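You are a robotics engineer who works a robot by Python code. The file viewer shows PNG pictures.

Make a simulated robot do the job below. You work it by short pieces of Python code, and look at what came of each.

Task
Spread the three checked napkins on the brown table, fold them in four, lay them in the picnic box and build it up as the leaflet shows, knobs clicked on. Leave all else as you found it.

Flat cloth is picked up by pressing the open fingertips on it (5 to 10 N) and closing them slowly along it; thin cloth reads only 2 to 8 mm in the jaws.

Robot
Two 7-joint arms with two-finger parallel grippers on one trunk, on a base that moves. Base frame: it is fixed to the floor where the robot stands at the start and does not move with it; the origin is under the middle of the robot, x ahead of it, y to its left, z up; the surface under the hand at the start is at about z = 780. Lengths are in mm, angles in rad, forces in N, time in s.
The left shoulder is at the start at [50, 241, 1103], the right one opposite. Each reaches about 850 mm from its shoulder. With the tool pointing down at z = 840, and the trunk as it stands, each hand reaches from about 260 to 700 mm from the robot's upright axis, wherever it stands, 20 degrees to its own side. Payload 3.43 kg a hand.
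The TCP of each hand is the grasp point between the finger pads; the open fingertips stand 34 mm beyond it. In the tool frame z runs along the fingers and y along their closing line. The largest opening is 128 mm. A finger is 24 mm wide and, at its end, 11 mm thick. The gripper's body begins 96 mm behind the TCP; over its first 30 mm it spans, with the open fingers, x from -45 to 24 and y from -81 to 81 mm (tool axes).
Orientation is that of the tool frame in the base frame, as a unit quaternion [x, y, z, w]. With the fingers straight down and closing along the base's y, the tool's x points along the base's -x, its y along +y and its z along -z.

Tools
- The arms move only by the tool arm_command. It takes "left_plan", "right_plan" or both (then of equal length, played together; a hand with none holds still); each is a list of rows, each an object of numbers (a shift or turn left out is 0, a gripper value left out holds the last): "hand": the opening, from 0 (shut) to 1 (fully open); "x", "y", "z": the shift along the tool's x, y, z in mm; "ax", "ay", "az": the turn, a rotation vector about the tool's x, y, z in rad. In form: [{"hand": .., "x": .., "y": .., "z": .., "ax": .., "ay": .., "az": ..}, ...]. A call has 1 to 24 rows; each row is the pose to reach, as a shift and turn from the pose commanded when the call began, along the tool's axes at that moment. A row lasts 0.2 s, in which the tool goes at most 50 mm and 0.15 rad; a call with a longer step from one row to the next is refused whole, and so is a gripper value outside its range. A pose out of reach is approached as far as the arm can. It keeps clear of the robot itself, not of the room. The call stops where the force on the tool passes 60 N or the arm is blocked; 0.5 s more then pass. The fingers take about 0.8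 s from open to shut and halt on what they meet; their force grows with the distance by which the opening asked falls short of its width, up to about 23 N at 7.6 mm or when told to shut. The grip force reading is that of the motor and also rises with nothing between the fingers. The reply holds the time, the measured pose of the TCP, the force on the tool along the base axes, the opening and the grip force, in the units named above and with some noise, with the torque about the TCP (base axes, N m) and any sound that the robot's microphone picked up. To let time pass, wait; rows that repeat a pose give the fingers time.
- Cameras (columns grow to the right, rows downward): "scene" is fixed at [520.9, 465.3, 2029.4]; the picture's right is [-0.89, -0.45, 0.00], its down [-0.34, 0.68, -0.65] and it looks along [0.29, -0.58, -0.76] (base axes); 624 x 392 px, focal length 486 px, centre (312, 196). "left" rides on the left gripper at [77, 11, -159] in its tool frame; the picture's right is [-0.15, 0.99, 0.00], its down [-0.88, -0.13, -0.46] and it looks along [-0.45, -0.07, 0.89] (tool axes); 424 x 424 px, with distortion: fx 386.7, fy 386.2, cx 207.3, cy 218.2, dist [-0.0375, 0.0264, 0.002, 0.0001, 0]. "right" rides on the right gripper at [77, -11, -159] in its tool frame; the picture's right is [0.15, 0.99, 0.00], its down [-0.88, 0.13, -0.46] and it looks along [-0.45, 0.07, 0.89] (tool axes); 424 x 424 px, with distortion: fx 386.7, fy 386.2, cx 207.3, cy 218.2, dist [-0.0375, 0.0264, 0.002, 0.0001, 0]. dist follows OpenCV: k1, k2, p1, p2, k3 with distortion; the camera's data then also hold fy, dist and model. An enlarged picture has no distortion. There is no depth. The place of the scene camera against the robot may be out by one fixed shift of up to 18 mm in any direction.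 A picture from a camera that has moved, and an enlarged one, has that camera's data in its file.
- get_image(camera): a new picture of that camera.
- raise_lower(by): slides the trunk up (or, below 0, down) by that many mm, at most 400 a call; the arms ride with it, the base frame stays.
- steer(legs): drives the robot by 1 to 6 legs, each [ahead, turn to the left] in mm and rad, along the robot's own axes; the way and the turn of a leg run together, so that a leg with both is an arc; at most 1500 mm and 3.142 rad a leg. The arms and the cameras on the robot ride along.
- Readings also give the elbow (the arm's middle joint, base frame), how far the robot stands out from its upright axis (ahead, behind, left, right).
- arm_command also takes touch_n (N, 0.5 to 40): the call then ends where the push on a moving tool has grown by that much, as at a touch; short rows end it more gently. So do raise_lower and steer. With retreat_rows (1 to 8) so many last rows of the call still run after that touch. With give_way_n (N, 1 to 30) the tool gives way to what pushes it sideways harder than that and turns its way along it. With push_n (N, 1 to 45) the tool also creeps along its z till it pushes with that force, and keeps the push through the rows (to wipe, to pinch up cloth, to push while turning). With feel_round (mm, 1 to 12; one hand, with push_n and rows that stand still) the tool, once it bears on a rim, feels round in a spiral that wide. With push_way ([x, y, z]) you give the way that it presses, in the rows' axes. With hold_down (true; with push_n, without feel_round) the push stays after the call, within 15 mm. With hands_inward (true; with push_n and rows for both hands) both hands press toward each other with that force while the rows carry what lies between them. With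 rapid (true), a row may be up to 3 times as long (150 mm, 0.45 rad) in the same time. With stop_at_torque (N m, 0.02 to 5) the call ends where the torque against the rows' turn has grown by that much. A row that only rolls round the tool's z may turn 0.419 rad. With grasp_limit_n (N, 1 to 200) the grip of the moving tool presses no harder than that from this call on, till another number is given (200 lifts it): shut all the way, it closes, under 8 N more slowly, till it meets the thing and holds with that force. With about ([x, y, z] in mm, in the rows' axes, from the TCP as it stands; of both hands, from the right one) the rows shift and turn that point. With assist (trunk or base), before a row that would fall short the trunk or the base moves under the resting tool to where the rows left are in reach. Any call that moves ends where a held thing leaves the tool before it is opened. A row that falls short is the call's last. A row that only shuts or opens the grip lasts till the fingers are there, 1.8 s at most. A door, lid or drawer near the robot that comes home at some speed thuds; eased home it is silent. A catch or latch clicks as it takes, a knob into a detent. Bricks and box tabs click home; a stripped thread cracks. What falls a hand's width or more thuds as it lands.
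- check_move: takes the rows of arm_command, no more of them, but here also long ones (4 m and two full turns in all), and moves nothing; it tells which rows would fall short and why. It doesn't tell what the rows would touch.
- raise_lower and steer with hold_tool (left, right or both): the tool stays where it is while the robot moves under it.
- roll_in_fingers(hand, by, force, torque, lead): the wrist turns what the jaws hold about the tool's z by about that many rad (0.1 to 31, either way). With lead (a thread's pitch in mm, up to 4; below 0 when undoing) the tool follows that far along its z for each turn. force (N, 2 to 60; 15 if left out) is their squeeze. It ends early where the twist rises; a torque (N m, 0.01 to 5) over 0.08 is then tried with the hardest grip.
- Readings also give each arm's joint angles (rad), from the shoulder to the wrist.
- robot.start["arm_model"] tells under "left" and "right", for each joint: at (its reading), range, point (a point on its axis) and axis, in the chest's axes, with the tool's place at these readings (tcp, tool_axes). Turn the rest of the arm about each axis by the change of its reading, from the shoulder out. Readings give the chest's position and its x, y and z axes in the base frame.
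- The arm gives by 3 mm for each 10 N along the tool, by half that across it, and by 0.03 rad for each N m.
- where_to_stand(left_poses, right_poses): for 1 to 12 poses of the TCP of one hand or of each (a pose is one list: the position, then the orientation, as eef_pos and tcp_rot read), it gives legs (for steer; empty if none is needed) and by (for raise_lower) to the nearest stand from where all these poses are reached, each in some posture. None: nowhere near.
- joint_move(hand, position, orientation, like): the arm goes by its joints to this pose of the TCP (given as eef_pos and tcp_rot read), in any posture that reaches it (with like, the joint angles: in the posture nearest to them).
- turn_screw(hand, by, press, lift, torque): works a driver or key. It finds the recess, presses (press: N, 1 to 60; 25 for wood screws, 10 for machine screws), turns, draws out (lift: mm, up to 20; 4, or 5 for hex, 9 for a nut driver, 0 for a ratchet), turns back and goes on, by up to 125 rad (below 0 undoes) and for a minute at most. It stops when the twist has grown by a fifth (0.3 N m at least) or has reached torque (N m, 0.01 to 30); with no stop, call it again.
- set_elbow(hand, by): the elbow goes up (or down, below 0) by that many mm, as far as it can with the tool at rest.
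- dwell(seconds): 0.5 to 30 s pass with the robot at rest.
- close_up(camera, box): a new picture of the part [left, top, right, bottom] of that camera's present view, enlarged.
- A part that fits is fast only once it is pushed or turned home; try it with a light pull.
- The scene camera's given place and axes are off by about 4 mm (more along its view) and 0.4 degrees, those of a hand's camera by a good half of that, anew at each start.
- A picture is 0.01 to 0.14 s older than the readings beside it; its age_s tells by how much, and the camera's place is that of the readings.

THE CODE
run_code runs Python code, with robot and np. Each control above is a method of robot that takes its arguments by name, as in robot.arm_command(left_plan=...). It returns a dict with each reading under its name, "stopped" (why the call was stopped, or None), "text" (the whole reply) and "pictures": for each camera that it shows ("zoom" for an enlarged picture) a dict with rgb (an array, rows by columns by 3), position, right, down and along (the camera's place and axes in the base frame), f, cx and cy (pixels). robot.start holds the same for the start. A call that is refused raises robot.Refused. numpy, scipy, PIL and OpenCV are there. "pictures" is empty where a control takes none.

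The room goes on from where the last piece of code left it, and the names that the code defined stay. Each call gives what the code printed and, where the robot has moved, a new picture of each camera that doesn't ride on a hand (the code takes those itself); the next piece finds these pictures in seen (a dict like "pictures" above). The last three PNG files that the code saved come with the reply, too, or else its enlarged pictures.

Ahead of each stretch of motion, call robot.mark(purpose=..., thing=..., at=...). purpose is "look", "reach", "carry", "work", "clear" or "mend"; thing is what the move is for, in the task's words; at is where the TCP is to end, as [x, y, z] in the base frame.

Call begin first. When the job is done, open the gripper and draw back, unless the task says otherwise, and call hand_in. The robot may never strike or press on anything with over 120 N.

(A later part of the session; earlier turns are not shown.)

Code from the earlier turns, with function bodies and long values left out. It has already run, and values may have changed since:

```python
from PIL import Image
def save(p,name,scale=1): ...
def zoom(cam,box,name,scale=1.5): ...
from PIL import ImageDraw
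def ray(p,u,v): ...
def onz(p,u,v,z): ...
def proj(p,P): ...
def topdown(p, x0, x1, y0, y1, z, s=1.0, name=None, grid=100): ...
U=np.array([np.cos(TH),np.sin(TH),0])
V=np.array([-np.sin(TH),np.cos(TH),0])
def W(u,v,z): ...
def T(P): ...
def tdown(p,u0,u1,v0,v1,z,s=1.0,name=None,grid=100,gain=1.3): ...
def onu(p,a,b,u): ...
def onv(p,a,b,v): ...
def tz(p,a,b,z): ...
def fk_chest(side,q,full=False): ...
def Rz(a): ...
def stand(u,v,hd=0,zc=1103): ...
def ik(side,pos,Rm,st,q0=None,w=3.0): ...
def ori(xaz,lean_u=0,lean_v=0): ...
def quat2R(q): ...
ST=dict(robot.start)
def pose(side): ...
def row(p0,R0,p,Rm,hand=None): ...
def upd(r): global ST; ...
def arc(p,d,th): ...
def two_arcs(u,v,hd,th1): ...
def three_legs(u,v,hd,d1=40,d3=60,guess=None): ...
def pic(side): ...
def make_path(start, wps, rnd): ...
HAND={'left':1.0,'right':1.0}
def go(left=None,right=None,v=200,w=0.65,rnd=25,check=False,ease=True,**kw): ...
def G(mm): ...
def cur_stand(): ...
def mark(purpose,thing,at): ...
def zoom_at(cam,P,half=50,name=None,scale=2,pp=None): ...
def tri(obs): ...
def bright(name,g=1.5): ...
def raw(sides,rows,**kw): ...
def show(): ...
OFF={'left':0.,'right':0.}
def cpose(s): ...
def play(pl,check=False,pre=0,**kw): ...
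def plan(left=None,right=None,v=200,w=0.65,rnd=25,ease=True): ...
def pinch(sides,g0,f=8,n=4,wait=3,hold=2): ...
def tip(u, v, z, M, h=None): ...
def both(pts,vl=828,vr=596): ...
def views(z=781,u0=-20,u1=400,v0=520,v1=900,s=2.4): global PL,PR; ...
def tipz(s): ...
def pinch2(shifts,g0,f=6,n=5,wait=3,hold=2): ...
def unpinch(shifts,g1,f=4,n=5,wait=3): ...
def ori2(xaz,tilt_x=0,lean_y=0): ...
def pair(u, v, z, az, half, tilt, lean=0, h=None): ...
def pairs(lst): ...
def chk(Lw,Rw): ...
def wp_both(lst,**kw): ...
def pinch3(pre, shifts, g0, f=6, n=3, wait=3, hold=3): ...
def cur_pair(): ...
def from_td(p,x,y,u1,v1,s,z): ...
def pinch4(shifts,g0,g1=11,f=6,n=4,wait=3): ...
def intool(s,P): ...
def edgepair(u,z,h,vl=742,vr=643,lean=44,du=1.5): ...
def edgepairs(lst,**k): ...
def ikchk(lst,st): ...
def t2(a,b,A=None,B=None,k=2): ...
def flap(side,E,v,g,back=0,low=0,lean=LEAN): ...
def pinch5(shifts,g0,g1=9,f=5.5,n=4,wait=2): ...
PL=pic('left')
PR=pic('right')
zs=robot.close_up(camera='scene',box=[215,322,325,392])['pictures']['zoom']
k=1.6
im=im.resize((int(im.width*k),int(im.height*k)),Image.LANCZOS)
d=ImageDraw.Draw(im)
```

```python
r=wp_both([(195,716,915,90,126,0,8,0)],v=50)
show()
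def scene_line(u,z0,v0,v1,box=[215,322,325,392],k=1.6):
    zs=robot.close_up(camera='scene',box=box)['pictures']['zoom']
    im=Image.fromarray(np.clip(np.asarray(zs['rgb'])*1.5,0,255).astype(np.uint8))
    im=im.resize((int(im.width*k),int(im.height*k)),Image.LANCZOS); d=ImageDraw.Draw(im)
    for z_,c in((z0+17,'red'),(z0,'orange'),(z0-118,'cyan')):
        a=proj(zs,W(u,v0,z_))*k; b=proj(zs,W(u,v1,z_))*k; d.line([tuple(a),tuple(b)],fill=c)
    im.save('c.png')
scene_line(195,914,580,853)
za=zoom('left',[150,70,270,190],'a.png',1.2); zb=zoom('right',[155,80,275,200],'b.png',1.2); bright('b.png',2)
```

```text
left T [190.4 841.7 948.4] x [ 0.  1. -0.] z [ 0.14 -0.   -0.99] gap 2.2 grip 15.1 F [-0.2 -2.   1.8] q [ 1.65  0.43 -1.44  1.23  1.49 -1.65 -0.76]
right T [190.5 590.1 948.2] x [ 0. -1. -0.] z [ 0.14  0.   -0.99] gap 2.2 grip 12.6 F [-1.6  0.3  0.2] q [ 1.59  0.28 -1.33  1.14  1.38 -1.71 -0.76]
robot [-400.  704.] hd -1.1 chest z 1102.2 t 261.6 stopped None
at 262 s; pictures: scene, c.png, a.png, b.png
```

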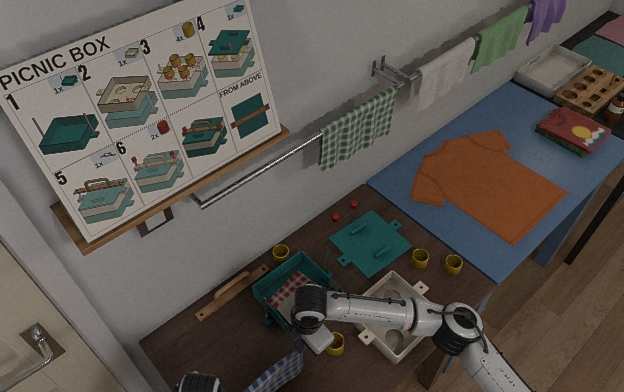

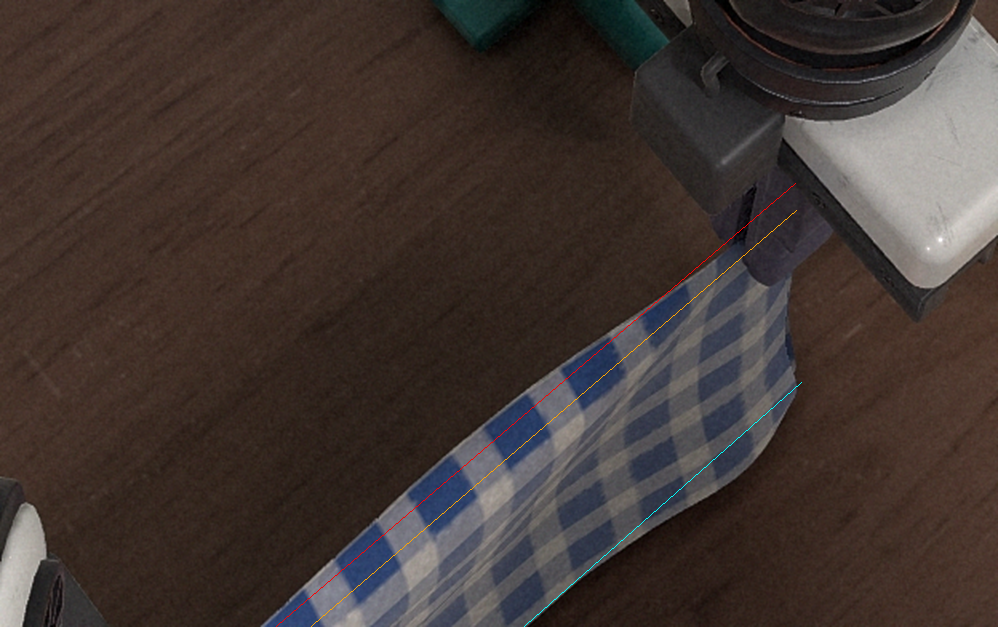

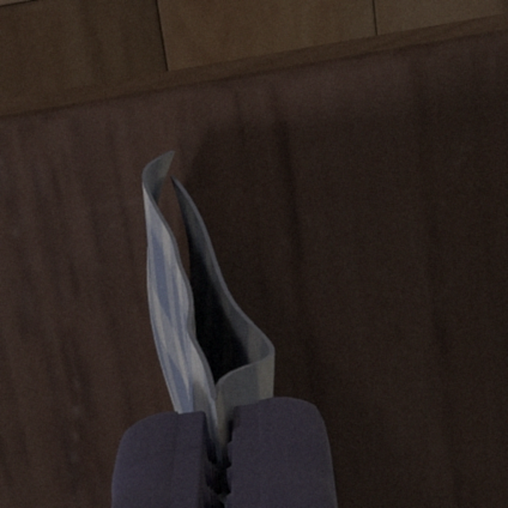

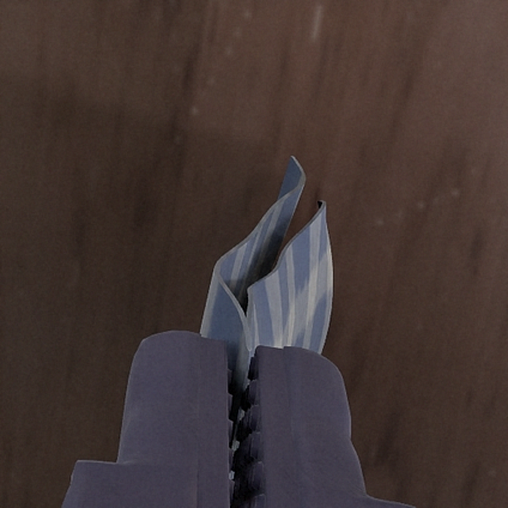

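```python
mark('work','blue napkin',W(26,716,823))
r=wp_both([(148,716,892,90,126,0,14,0),(95,716,838,90,126,0,22,0),(44,716,794,90,126,0,30,0)],v=[130,130,100],rnd=15)
show()
lst=[(41,716,797,90,126,0,30,G(20)),(24,716,814,90,126,0,30,G(30)),(20,716,850,88,124,0,18,G(44)),(55,716,905,60,100,3,5,G(44)),(82,716,925,30,76,6,0,G(44)),(94,716,925,2,58,6,0,G(44))]
print(chk(*pairs(lst)))
```

```text
left T [ 27.4 842.3 823.2] x [ 0.  1. -0.] z [ 0.5  -0.   -0.87] gap 2.2 grip 14.9 F [-0.7 -3.7  0.9] q [ 1.39  0.78 -1.67  2.3   0.79 -1.49  0.04]
right T [ 26.5 590.3 823.7] x [-0.01 -1.    0.  ] z [ 0.5  -0.01 -0.87] gap 2.2 grip 12.8 F [-1.4 -0.4 -2.4] q [ 1.28  0.62 -1.56  2.23  0.77 -1.6   0.  ]
robot [-400.  704.] hd -1.1 chest z 1102.6 t 264.9 stopped None
every row is in reach
at 265 s; pictures: scene
```

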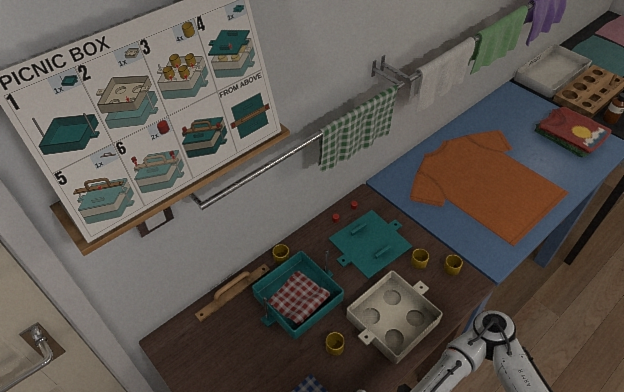

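```python
mark('clear','blue napkin',W(20,716,880))
r=wp_both(lst[:3],v=[40,90,160],rnd=12)
PL0=pic('left'); PR0=pic('right')
mark('reach','blue napkin',W(94,716,959))
r=wp_both(lst[3:],v=220,w=0.7,rnd=25)
show(); views(u0=-30,u1=250,v0=540,v1=890,s=2.6)
```

```text
left T [156.5 718.5 959. ] x [ 0.99  0.04 -0.1 ] z [-0.1  -0.   -0.99] gap 45.1 grip 0.0 F [ 0.8 -2.1 -0.6] q [ 1.68 -0.01 -1.42  0.76  1.62 -1.83 -2.29]
right T [ 32.7 714.2 957.6] x [-0.99 -0.03 -0.1 ] z [ 0.1  -0.   -0.99] gap 44.9 grip 0.0 F [-0.8 -1.3 -0.8] q [ 1.68  0.16 -1.41  1.61  1.58 -1.73  1.39]
robot [-400.  704.] hd -1.1 chest z 1101.6 t 270.0 stopped None
at 270 s; pictures: scene, a.png, b.png
```

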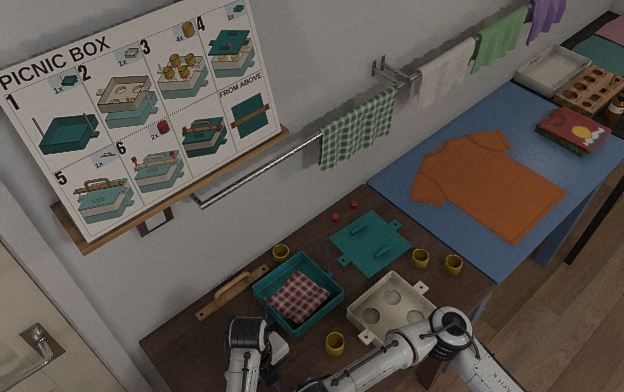

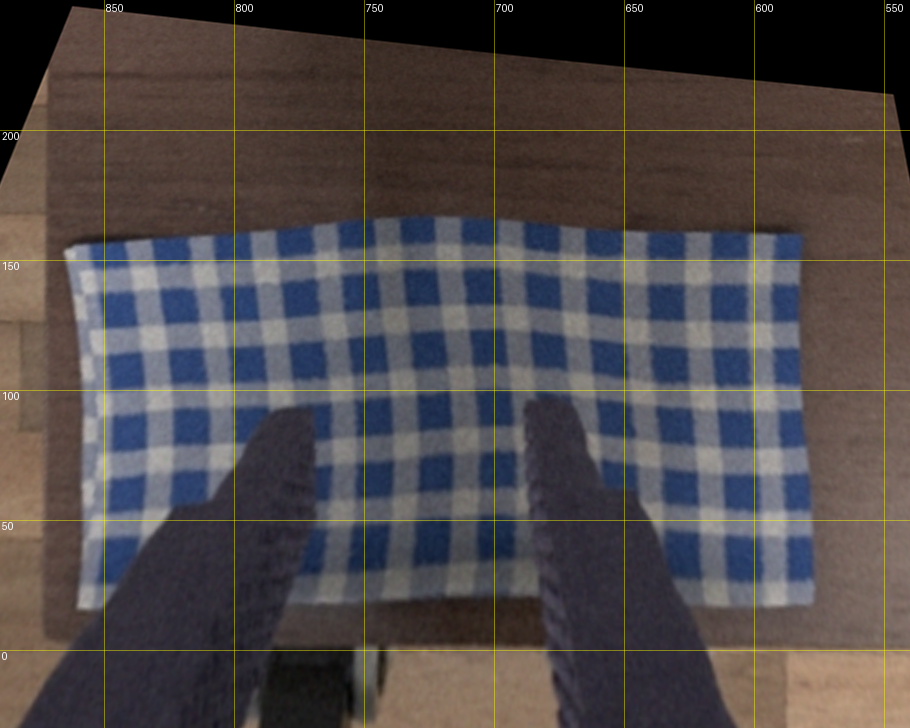

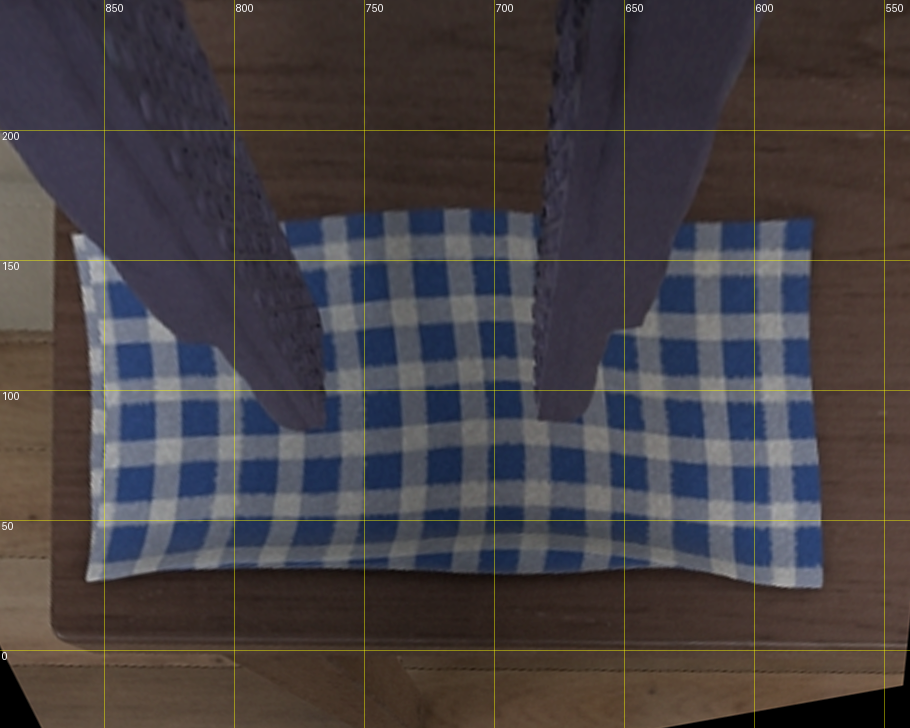

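```python
lst=[(95.5,718,835,0,54,6,0,G(44)),(95.5,718,787,0,54,6,0,G(44))]
print(chk(*pairs(lst)))
mark('reach','blue napkin',W(95.5,718,820))
r=wp_both(lst,v=[180,90],rnd=15)
show()
mark('work','blue napkin',W(95.5,718,818))
r=pinch5({'left':0.8*U,'right':-0.8*U},44,f=6,wait=3)
show()
PL=pic('left'); PR=pic('right'); save(PL,'a.png',2); save(PR,'b.png',2)
```

```text
every row is in reach
left T [152.8 717.6 820.8] x [ 0.99 -0.   -0.11] z [-0.11 -0.   -0.99] gap 45.1 grip 0.1 F [-0.5 -1.   0.3] q [ 1.46  0.03 -1.52  0.84  1.54 -1.61 -2.31]
right T [ 38.3 718.  821.1] x [-0.99  0.   -0.11] z [ 0.11 -0.   -0.99] gap 43.8 grip 0.1 F [-0.9 -1.1 -1.3] q [ 1.47  0.17 -1.6   1.61  1.36 -1.52  1.44]
robot [-400.  704.] hd -1.1 chest z 1101.5 t 272.2 stopped None
{'left': (8.0, 4.8, np.float64(783.4)), 'right': (8.9, 6.9, np.float64(782.8))}
left T [153.2 718.1 817.3] x [ 0.99  0.   -0.11] z [-0.11 -0.   -0.99] gap 2.2 grip 14.0 F [-0.8 -1.   2.7] q [ 1.45  0.02 -1.52  0.83  1.53 -1.6  -2.32]
right T [ 38.7 718.9 816.5] x [-0.99  0.   -0.11] z [ 0.11 -0.   -0.99] gap 2.0 grip 9.4 F [-0.2 -0.7  5.2] q [ 1.46  0.16 -1.6   1.6   1.35 -1.51  1.44]
robot [-400.  704.] hd -1.1 chest z 1101.6 t 280.8 stopped None
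at 281 s; pictures: scene, a.png, b.png
```

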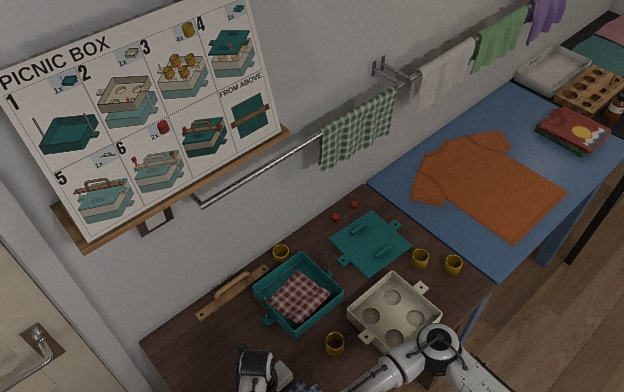

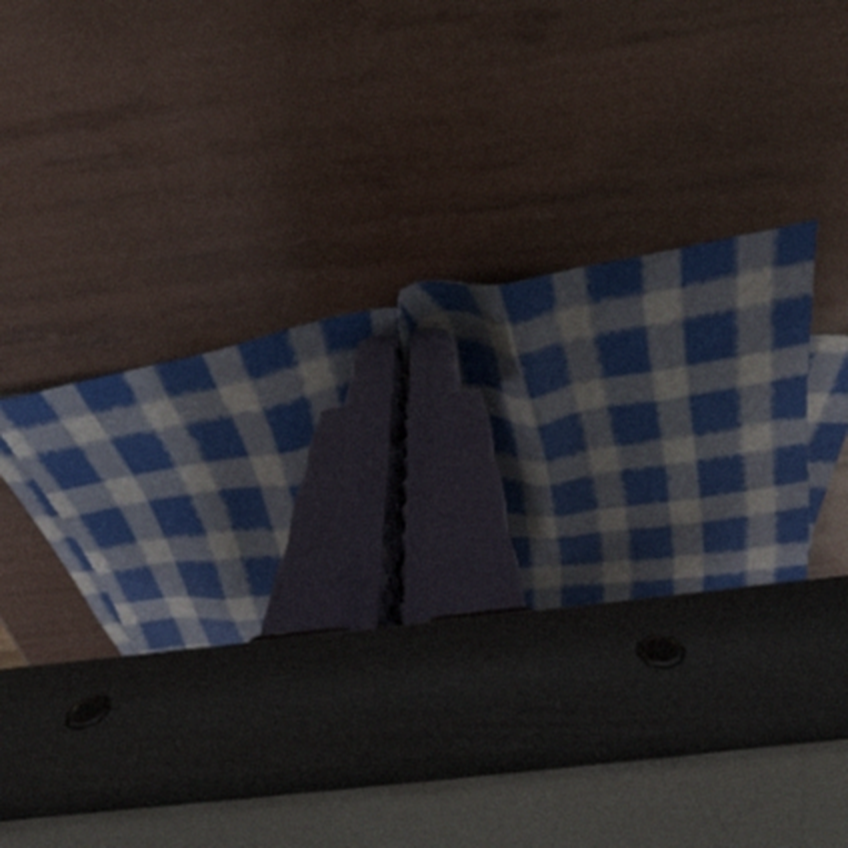

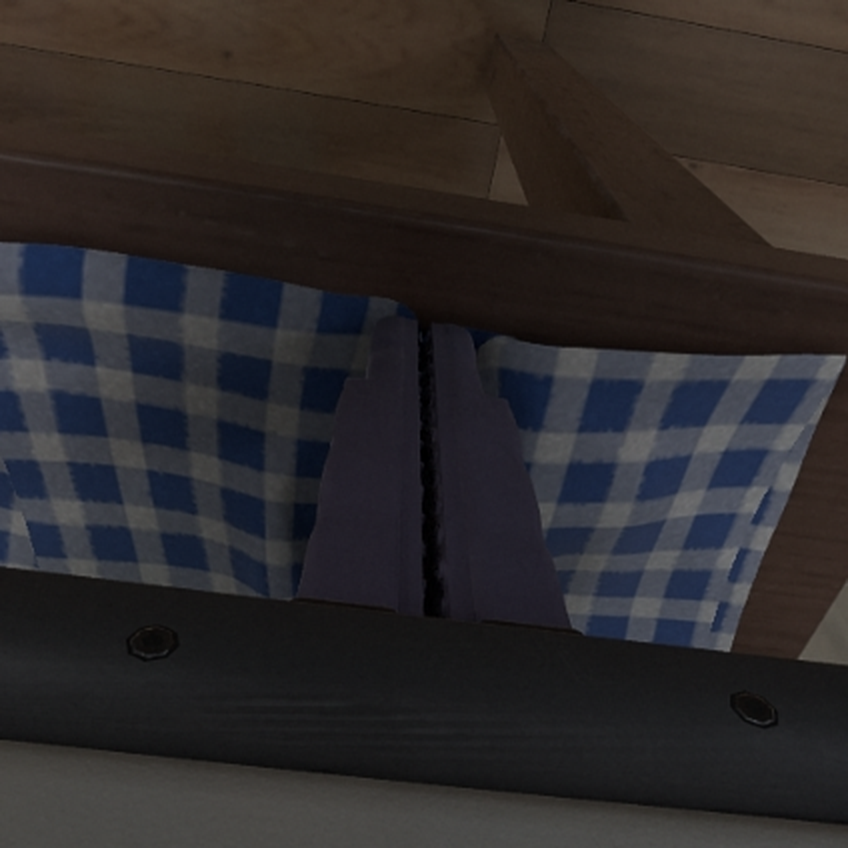

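```python
print('top corner',tz(PL,817/2,220/2,783).round(), tz(PL,817/2,220/2,800).round(),'bottom edge',tz(PL,815/2,335/2,781).round(),tz(PL,846/2,335/2,781).round(), tz(PL,810/2,560/2,781).round())
print('left far', tz(PL,0,400/2,782).round(), tz(PL,120/2,650/2,782).round())
print('R', tz(PR,843/2,355/2,782).round(), tz(PR,735/2,645/2,782).round(), tz(PR,0,243/2,782).round(), tz(PR,5/2,470/2,782).round(), tz(PR,35/2,565/2,782).round())
za=zoom('left',[150,120,270,240],'a.png',1.4); bright('a.png',2); zb=zoom('right',[155,120,275,240],'b.png',1.4); bright('b.png',2.4)
zs=robot.close_up(camera='scene',box=[260,352,340,392])['pictures']['zoom']; save(zs,'c.png',1.4); bright('c.png',1.6)
```

```text
top corner [174. 615. 783.] [181. 623. 800.] bottom edge [141. 610. 781.] [140. 602. 781.] [ 57. 600. 781.]
left far [156. 834. 782.] [ 54. 836. 782.]
R [ 22. 831. 782.] [133. 844. 782.] [ 24. 611. 782.] [ 96. 602. 782.] [134. 607. 782.]
at 281 s; pictures: a.png, b.png, c.png
```

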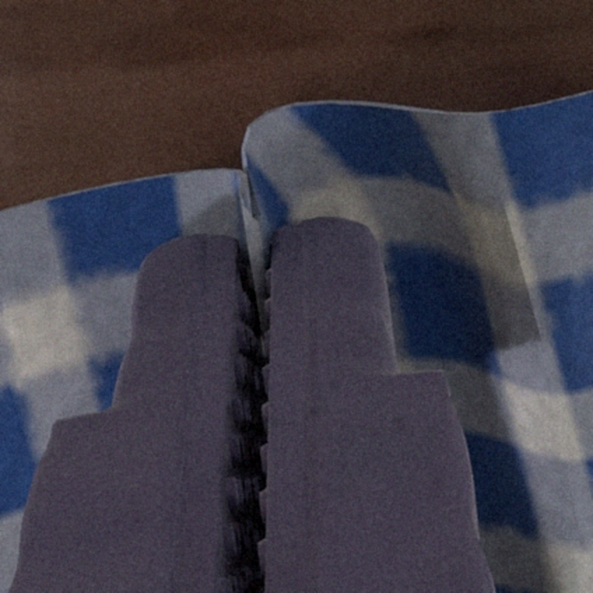

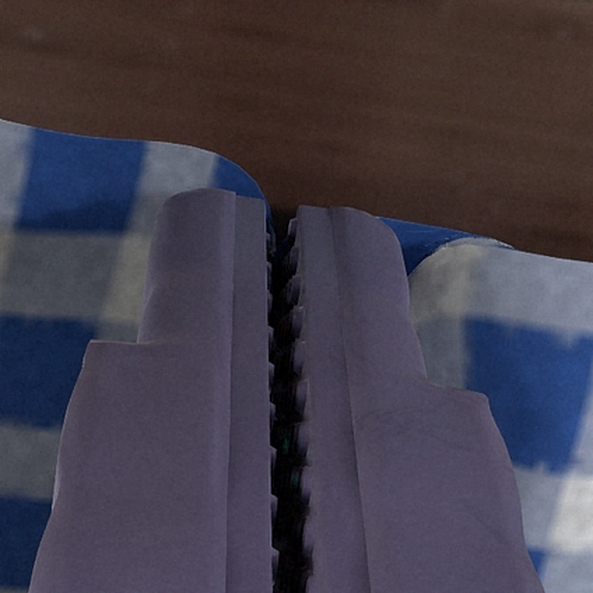

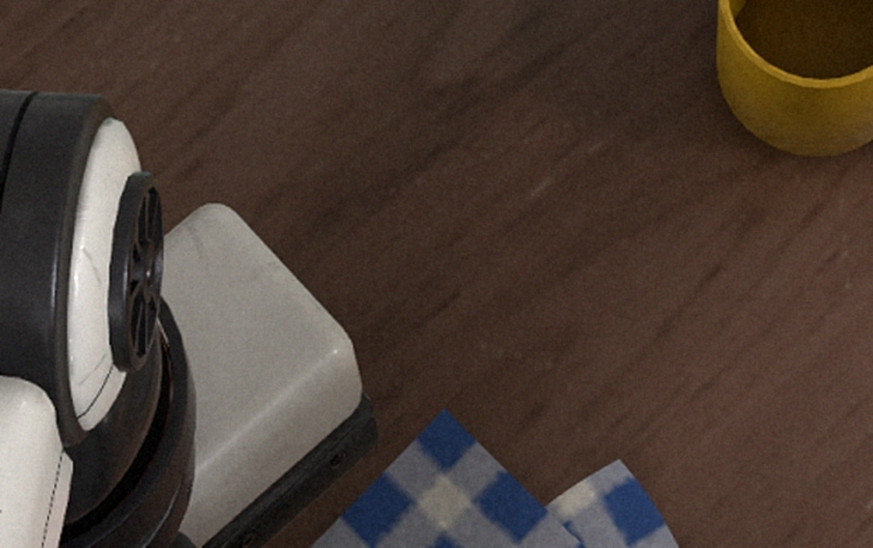

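```python
print('bottom corner',tz(zs,620/1.4,460/1.4,781).round(), 'top corner',tri([(zs,445/1.4,410/1.4),(PL,817/2,220/2)]))
print('crossing',tri([(zs,546/1.4,503/1.4),(PL,810/2,335/2)]))
tdown(PL,-10,210,560,880,782,3,'a.png',50,1.8); tdown(PR,-10,210,560,880,782,3,'b.png',50,2.2)
tdown(PR0,-10,260,520,760,782,3,'c.png',50,2.0)
```

```text
bottom corner [140. 585. 781.] top corner (array([174.46, 610.55, 781.67]), [3.4, 3.4])
crossing (array([142.5 , 608.01, 782.42]), [3.9, 3.9])
at 281 s; pictures: a.png, b.png, c.png
```

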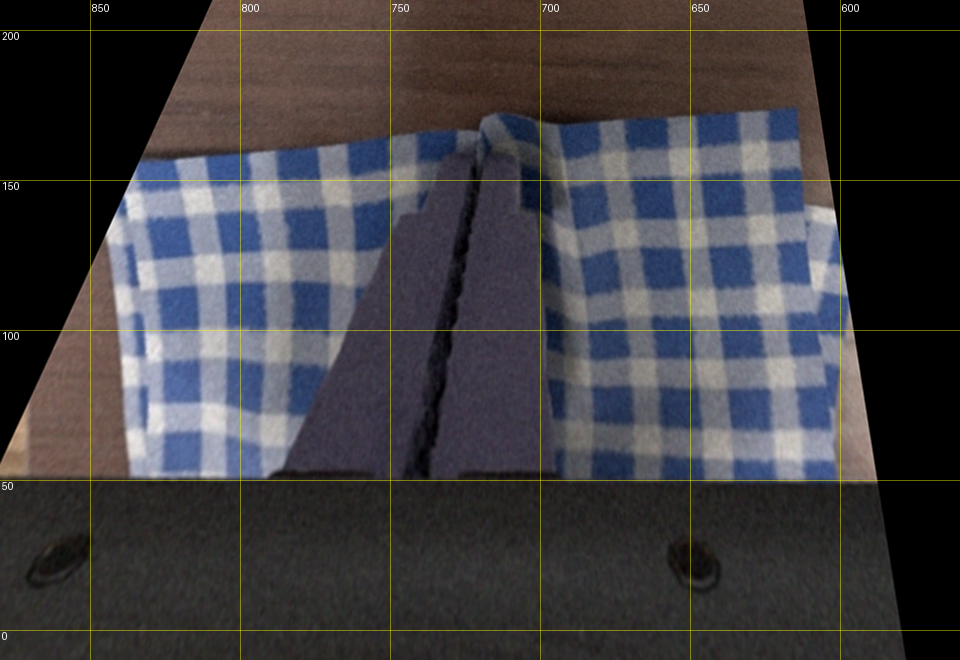

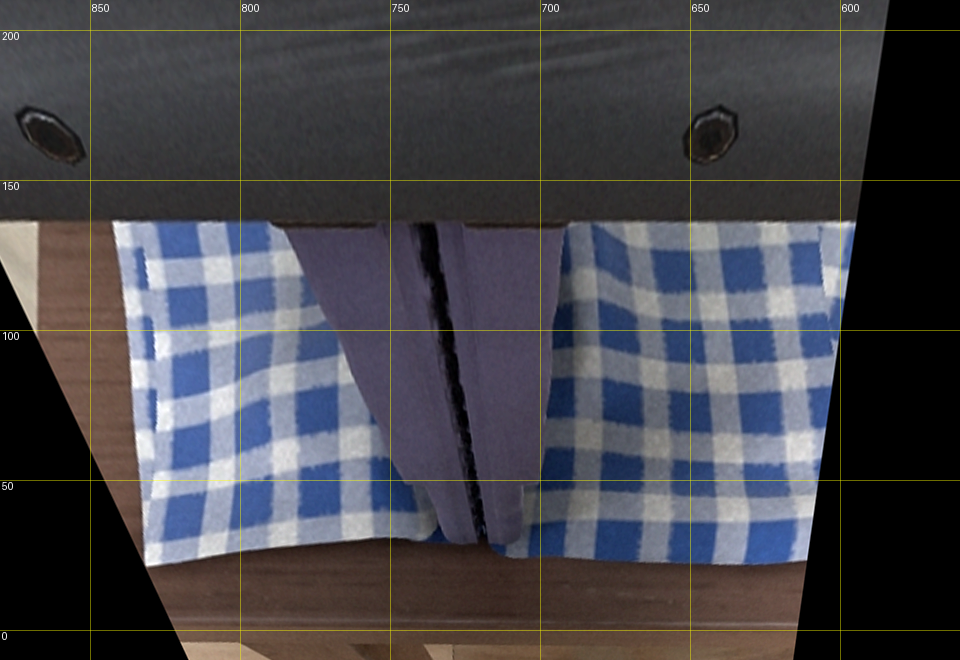

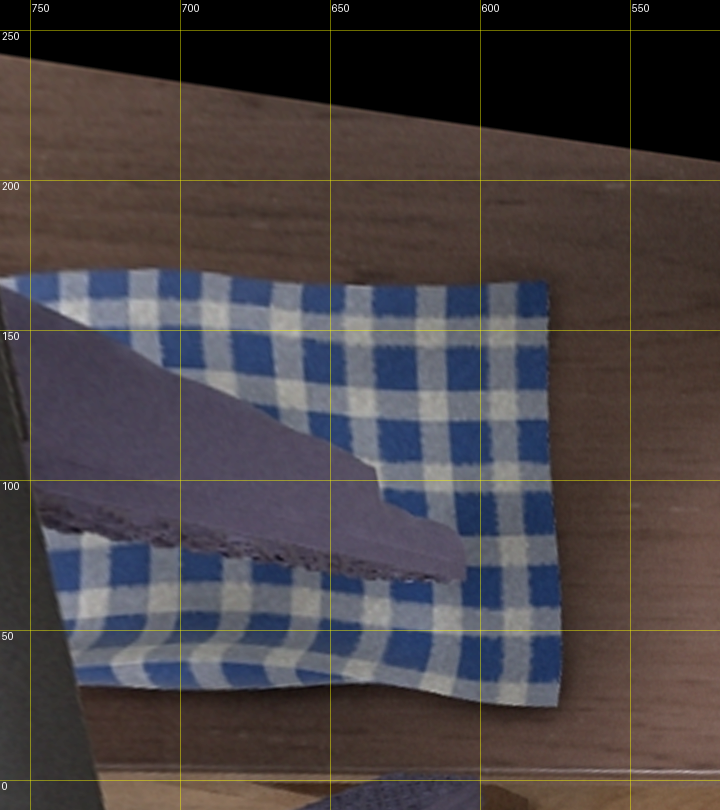

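```python
mark('mend','blue napkin',W(150,718,830))
r=unpinch({'left':-0.8*U},46,f=5,n=5,wait=1)
show()
PL=pic('left'); PR=pic('right')
tdown(PL,-10,210,560,880,782,3,'a.png',50,1.8); tdown(PR,-10,210,560,880,782,3,'b.png',50,2.2)
zs=robot.close_up(camera='scene',box=[260,352,340,392])['pictures']['zoom']; save(zs,'c.png',1.4); bright('c.png',1.6)
```

```text
left T [152.5 716.6 817.2] x [ 1.  -0.  -0.1] z [-0.1 -0.  -1. ] gap 45.5 grip 0.0 F [-0.8 -2.6  5.5] q [ 1.45  0.03 -1.52  0.85  1.52 -1.6  -2.31]
right T [ 38.6 718.8 816.5] x [-0.99  0.   -0.11] z [ 0.11 -0.   -0.99] gap 2.0 grip 9.9 F [-0.3 -0.7  5. ] q [ 1.46  0.16 -1.6   1.6   1.35 -1.51  1.44]
robot [-400.  704.] hd -1.1 chest z 1101.6 t 283.8 stopped None
at 284 s; pictures: scene, a.png, b.png, c.png
```

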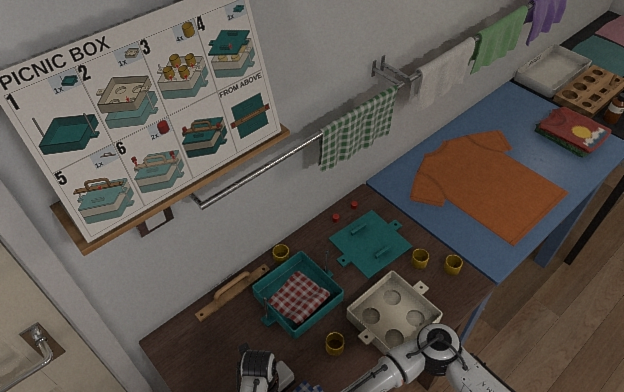

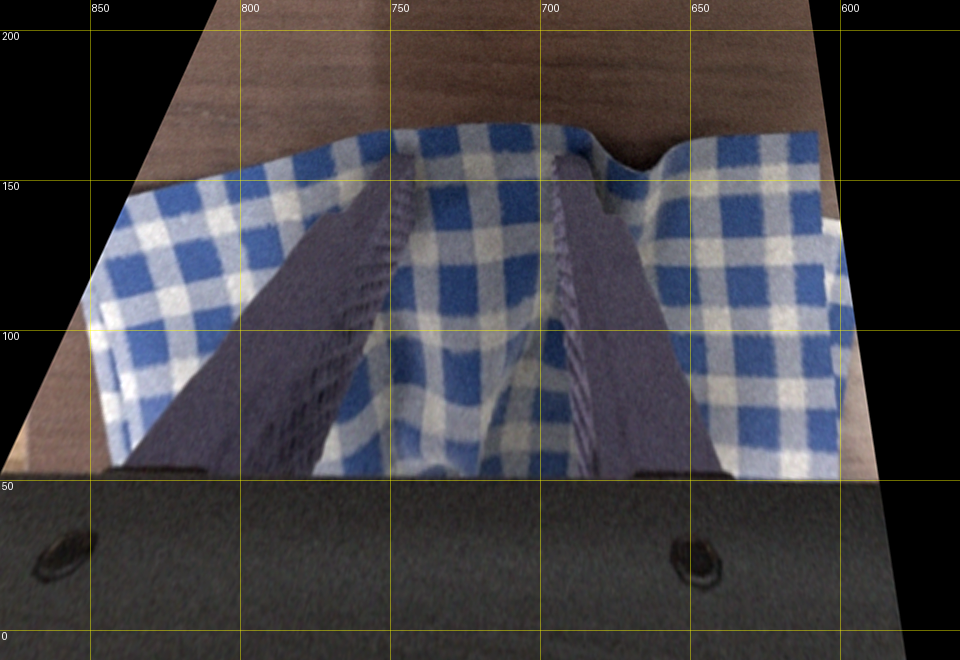

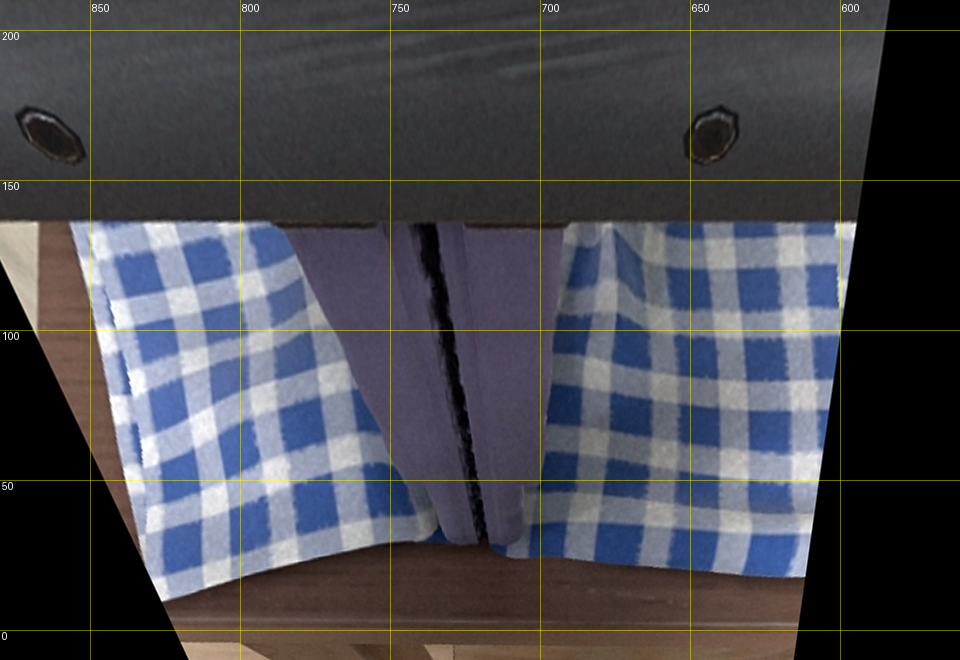

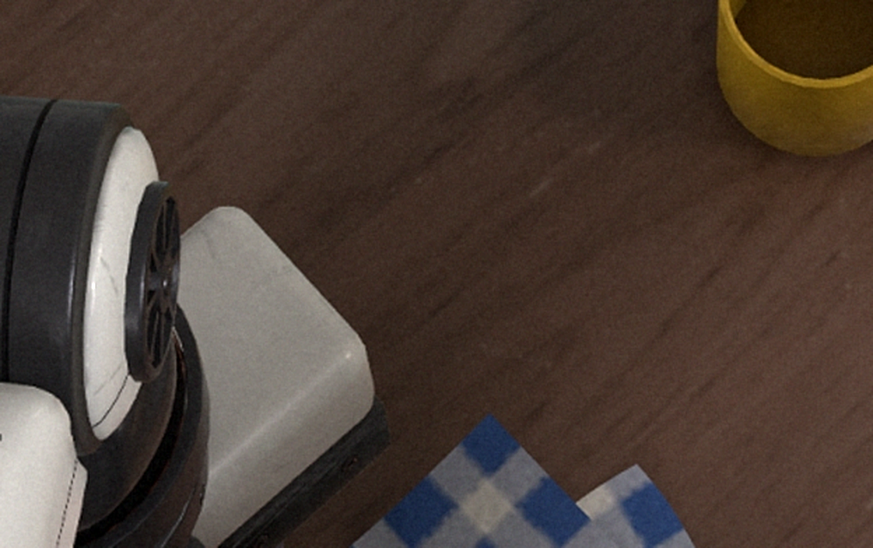

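```python
M=ori2(0,11,0)
Lw=[tip(149,717,795,ori2(0,7,0),G(46)),tip(132,718,797,M,G(46)),tip(131,718,788,M,G(46))]
c=chk(Lw,None); print(c)
if 'every row' in c:
    mark('mend','blue napkin',W(137,718,819))
    r=go(left=Lw,v=[70,90,60],rnd=6)
    show()
    r=pinch5({'left':0.8*U},46,f=8,wait=3)
    show()
    PL=pic('left'); PR=pic('right')
    tdown(PL,-10,210,560,880,782,3,'a.png',50,1.8); tdown(PR,-10,210,560,880,782,3,'b.png',50,2.2)
    zs=robot.close_up(camera='scene',box=[260,352,340,392])['pictures']['zoom']; save(zs,'c.png',1.4); bright('c.png',1.6)
```

```text
every row is in reach
left T [136.7 719.  820.6] x [ 0.98  0.   -0.2 ] z [-0.2  -0.   -0.98] gap 45.8 grip 0.0 F [ 0.4 -0.4 -0.2] q [ 1.44  0.   -1.49  0.78  1.57 -1.68 -2.34]
right T [ 38.8 718.8 816.5] x [-0.99  0.   -0.11] z [ 0.11 -0.   -0.99] gap 2.0 grip 9.6 F [-0.3 -0.8  5.3] q [ 1.46  0.16 -1.6   1.6   1.35 -1.51  1.44]
robot [-400.  704.] hd -1.1 chest z 1101.5 t 285.0 stopped None
{'left': (7.9, 8.1, np.float64(784.9))}
left T [136.5 719.1 818.2] x [ 0.98  0.   -0.2 ] z [-0.2   0.   -0.98] gap 7.6 grip 3.2 F [ 0.6 -1.3  6.3] q [ 1.44  0.01 -1.49  0.8   1.56 -1.67 -2.33]
right T [ 38.6 718.8 816.5] x [-0.99  0.   -0.11] z [ 0.11 -0.   -0.99] gap 2.0 grip 9.6 F [-0.1 -0.9  5.2] q [ 1.46  0.16 -1.6   1.6   1.35 -1.51  1.44]
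robot [-400.  704.] hd -1.1 chest z 1101.6 t 293.1 stopped None
at 293 s; pictures: scene, a.png, b.png, c.png
```

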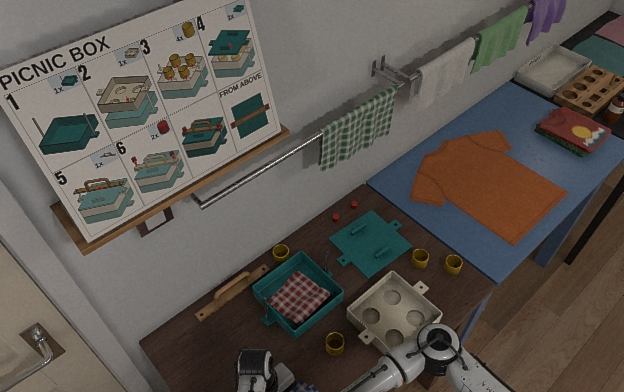

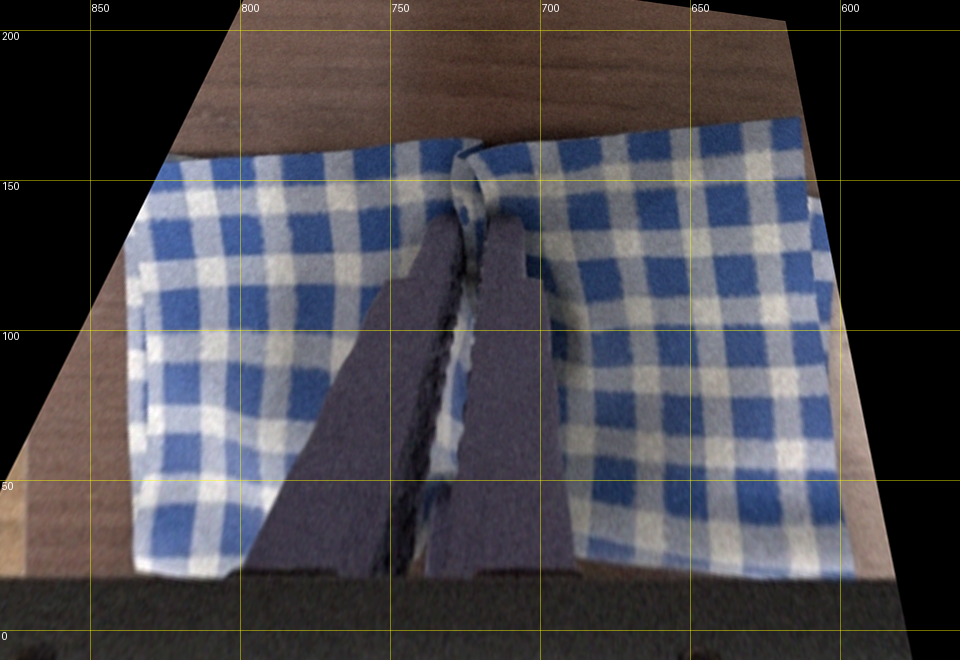

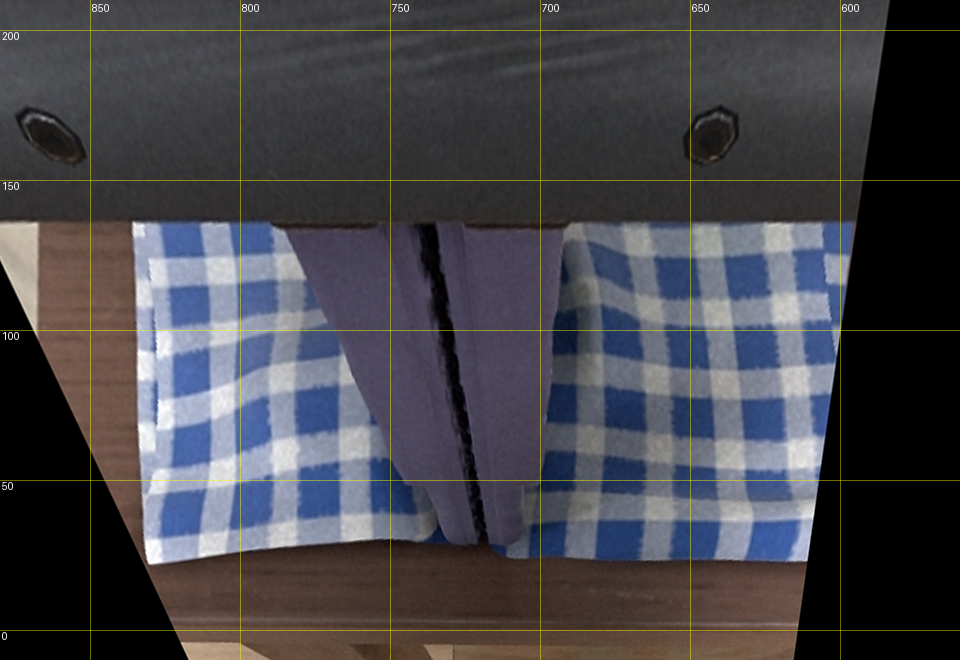

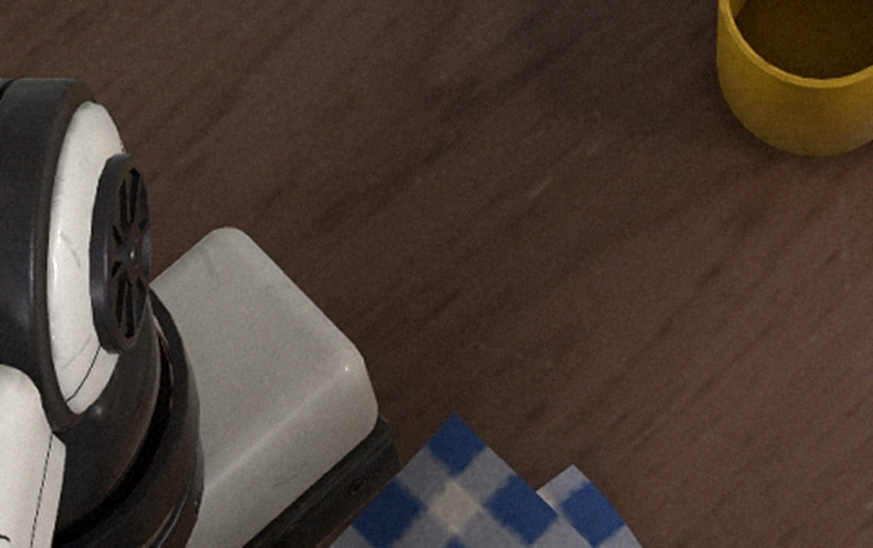

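```python
r=upd(robot.arm_command(left_plan=[{'hand':G(11),'z':-0.8},{'hand':0.,'z':-0.8},{'hand':0.,'z':-0.8}],right_plan=[{'hand':G(8.5),'z':-0.5},{'hand':0.,'z':-0.5},{'hand':0.,'z':-0.5}]))
HAND['left']=HAND['right']=0.
show()
za=zoom('left',[150,90,270,210],'a.png',1.4); bright('a.png',2); zb=zoom('right',[155,120,275,240],'b.png',1.4); bright('b.png',2.4)
```

```text
left T [136.8 719.5 818.2] x [ 0.98  0.   -0.19] z [-0.19  0.   -0.98] gap 2.4 grip 4.1 F [-0.5 -1.4  4.1] q [ 1.44  0.01 -1.49  0.8   1.56 -1.67 -2.34]
right T [ 38.3 718.7 816.5] x [-0.99  0.   -0.11] z [ 0.11 -0.   -0.99] gap 1.9 grip 14.5 F [-0.8 -1.6  3.5] q [ 1.46  0.16 -1.6   1.6   1.35 -1.52  1.44]
robot [-400.  704.] hd -1.1 chest z 1101.6 t 299.5 stopped None
at 300 s; pictures: scene, a.png, b.png
```

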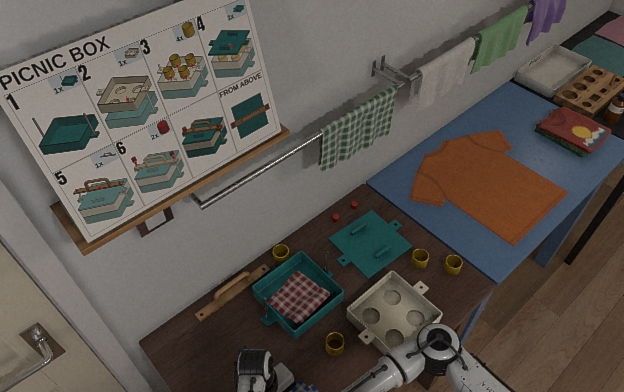

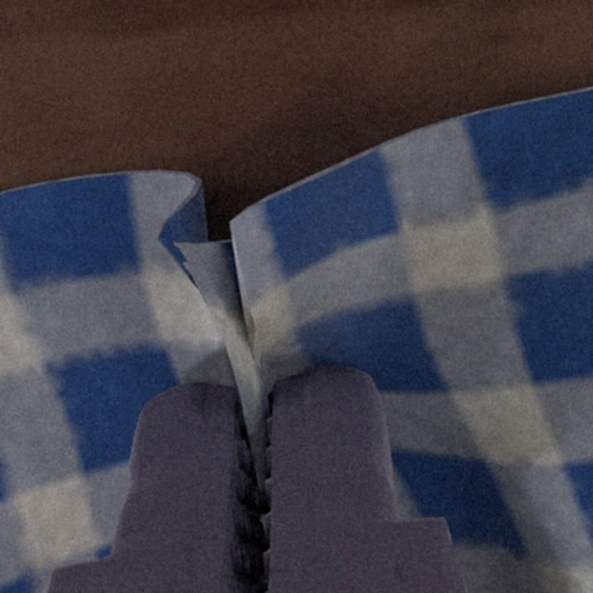

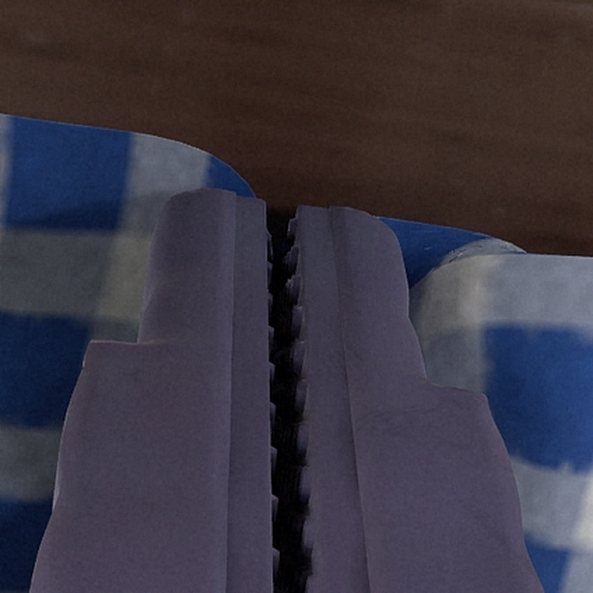

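```python
r=raw(['left','right'],[{'hand':0.,'z':-0.8},{'hand':0.,'z':-1.6}],grasp_limit_n=22)
show()
```

```text
left T [136.8 719.5 818.3] x [ 0.98  0.   -0.2 ] z [-0.2  -0.   -0.98] gap 2.4 grip 3.9 F [-0.2 -1.4  2.8] q [ 1.44  0.01 -1.49  0.8   1.56 -1.68 -2.33]
right T [ 38.4 718.7 816.5] x [-0.99  0.   -0.11] z [ 0.11 -0.   -0.99] gap 1.9 grip 14.0 F [-0.8 -1.6  1.8] q [ 1.46  0.16 -1.6   1.6   1.35 -1.52  1.44]
robot [-400.  704.] hd -1.1 chest z 1101.5 t 300.0 stopped None
at 300 s; pictures: scene
```

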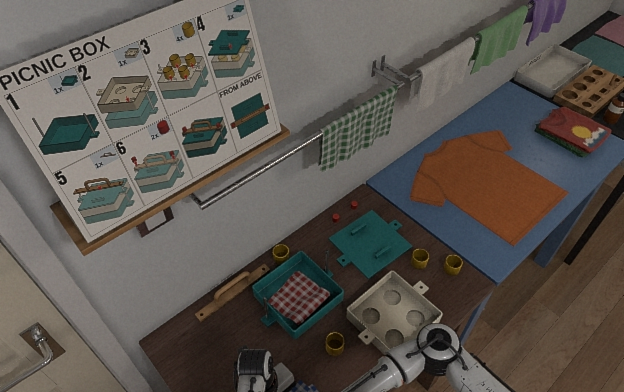

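```python
r=raw(['left'],[{'hand':G(8.5),'z':-0.5},{'hand':0.,'z':-0.5}],grasp_limit_n=200)
show()
za=zoom('left',[150,90,270,210],'a.png',1.4); bright('a.png',2)
```

```text
left T [137.7 719.3 818.8] x [ 0.98  0.   -0.19] z [-0.19  0.   -0.98] gap 2.3 grip 10.3 F [-0.8 -1.4  0.5] q [ 1.44  0.01 -1.48  0.79  1.56 -1.68 -2.34]
right T [ 38.3 718.7 816.5] x [-0.99  0.   -0.11] z [ 0.11 -0.   -0.99] gap 1.9 grip 14.4 F [-0.7 -1.5  2.4] q [ 1.46  0.16 -1.6   1.6   1.35 -1.52  1.44]
robot [-400.  704.] hd -1.1 chest z 1101.5 t 310.2 stopped None
at 310 s; pictures: scene, a.png
```

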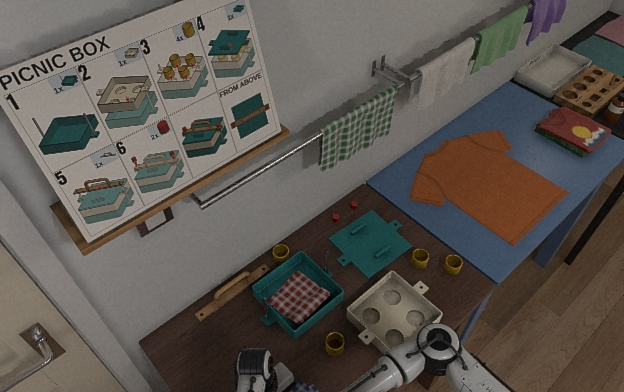

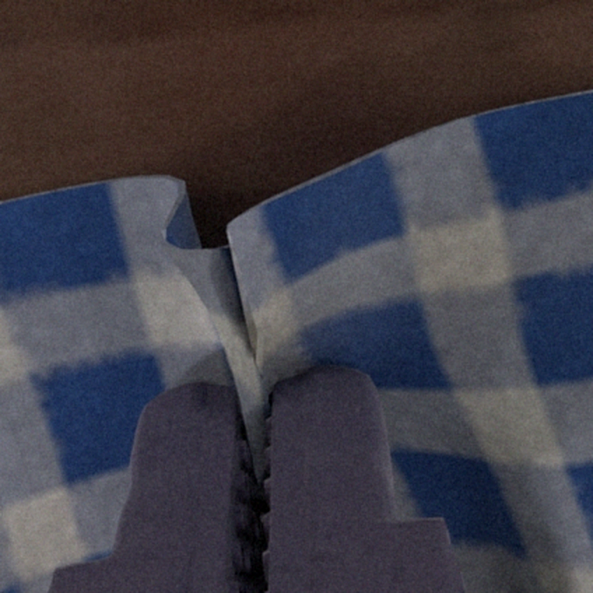

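```python
OFF['left']=0.2; OFF['right']=0.9
print(cur_pair())
lst=[(87,718.5,812,0,45,8.5,0,0),(90,718.5,870,0,45.5,8.5,0,0),(100,718.5,925,3,45.5,8.5,0,0)]
c=chk(*pairs(lst)); print(c)
if 'every row' in c:
    mark('work','blue napkin',W(100,718,959))
    r=wp_both(lst,v=[60,120,120],rnd=15)
    show()
    za=zoom('left',[140,50,280,190],'a.png',1.5); bright('a.png',1.8); zb=zoom('right',[145,50,285,190],'b.png',1.5); bright('b.png',2.2)
```

```text
(array([ 86.52, 718.92, 784.07]), np.float64(0.5227464440173453), np.float64(44.53832614240221))
every row is in reach
left T [151.3 722.1 958.3] x [ 0.99  0.05 -0.15] z [-0.15 -0.01 -0.99] gap 2.3 grip 10.7 F [-0.5 -1.6  0. ] q [ 1.68 -0.01 -1.4   0.73  1.64 -1.86 -2.3 ]
right T [ 49.5 714.6 959.3] x [-0.99 -0.05 -0.14] z [ 0.14  0.01 -0.99] gap 1.9 grip 14.2 F [-0.5 -0.3 -0.9] q [ 1.69  0.17 -1.42  1.58  1.55 -1.7   1.34]
robot [-400.  704.] hd -1.1 chest z 1100.2 t 312.6 stopped None
at 313 s; pictures: scene, a.png, b.png
```

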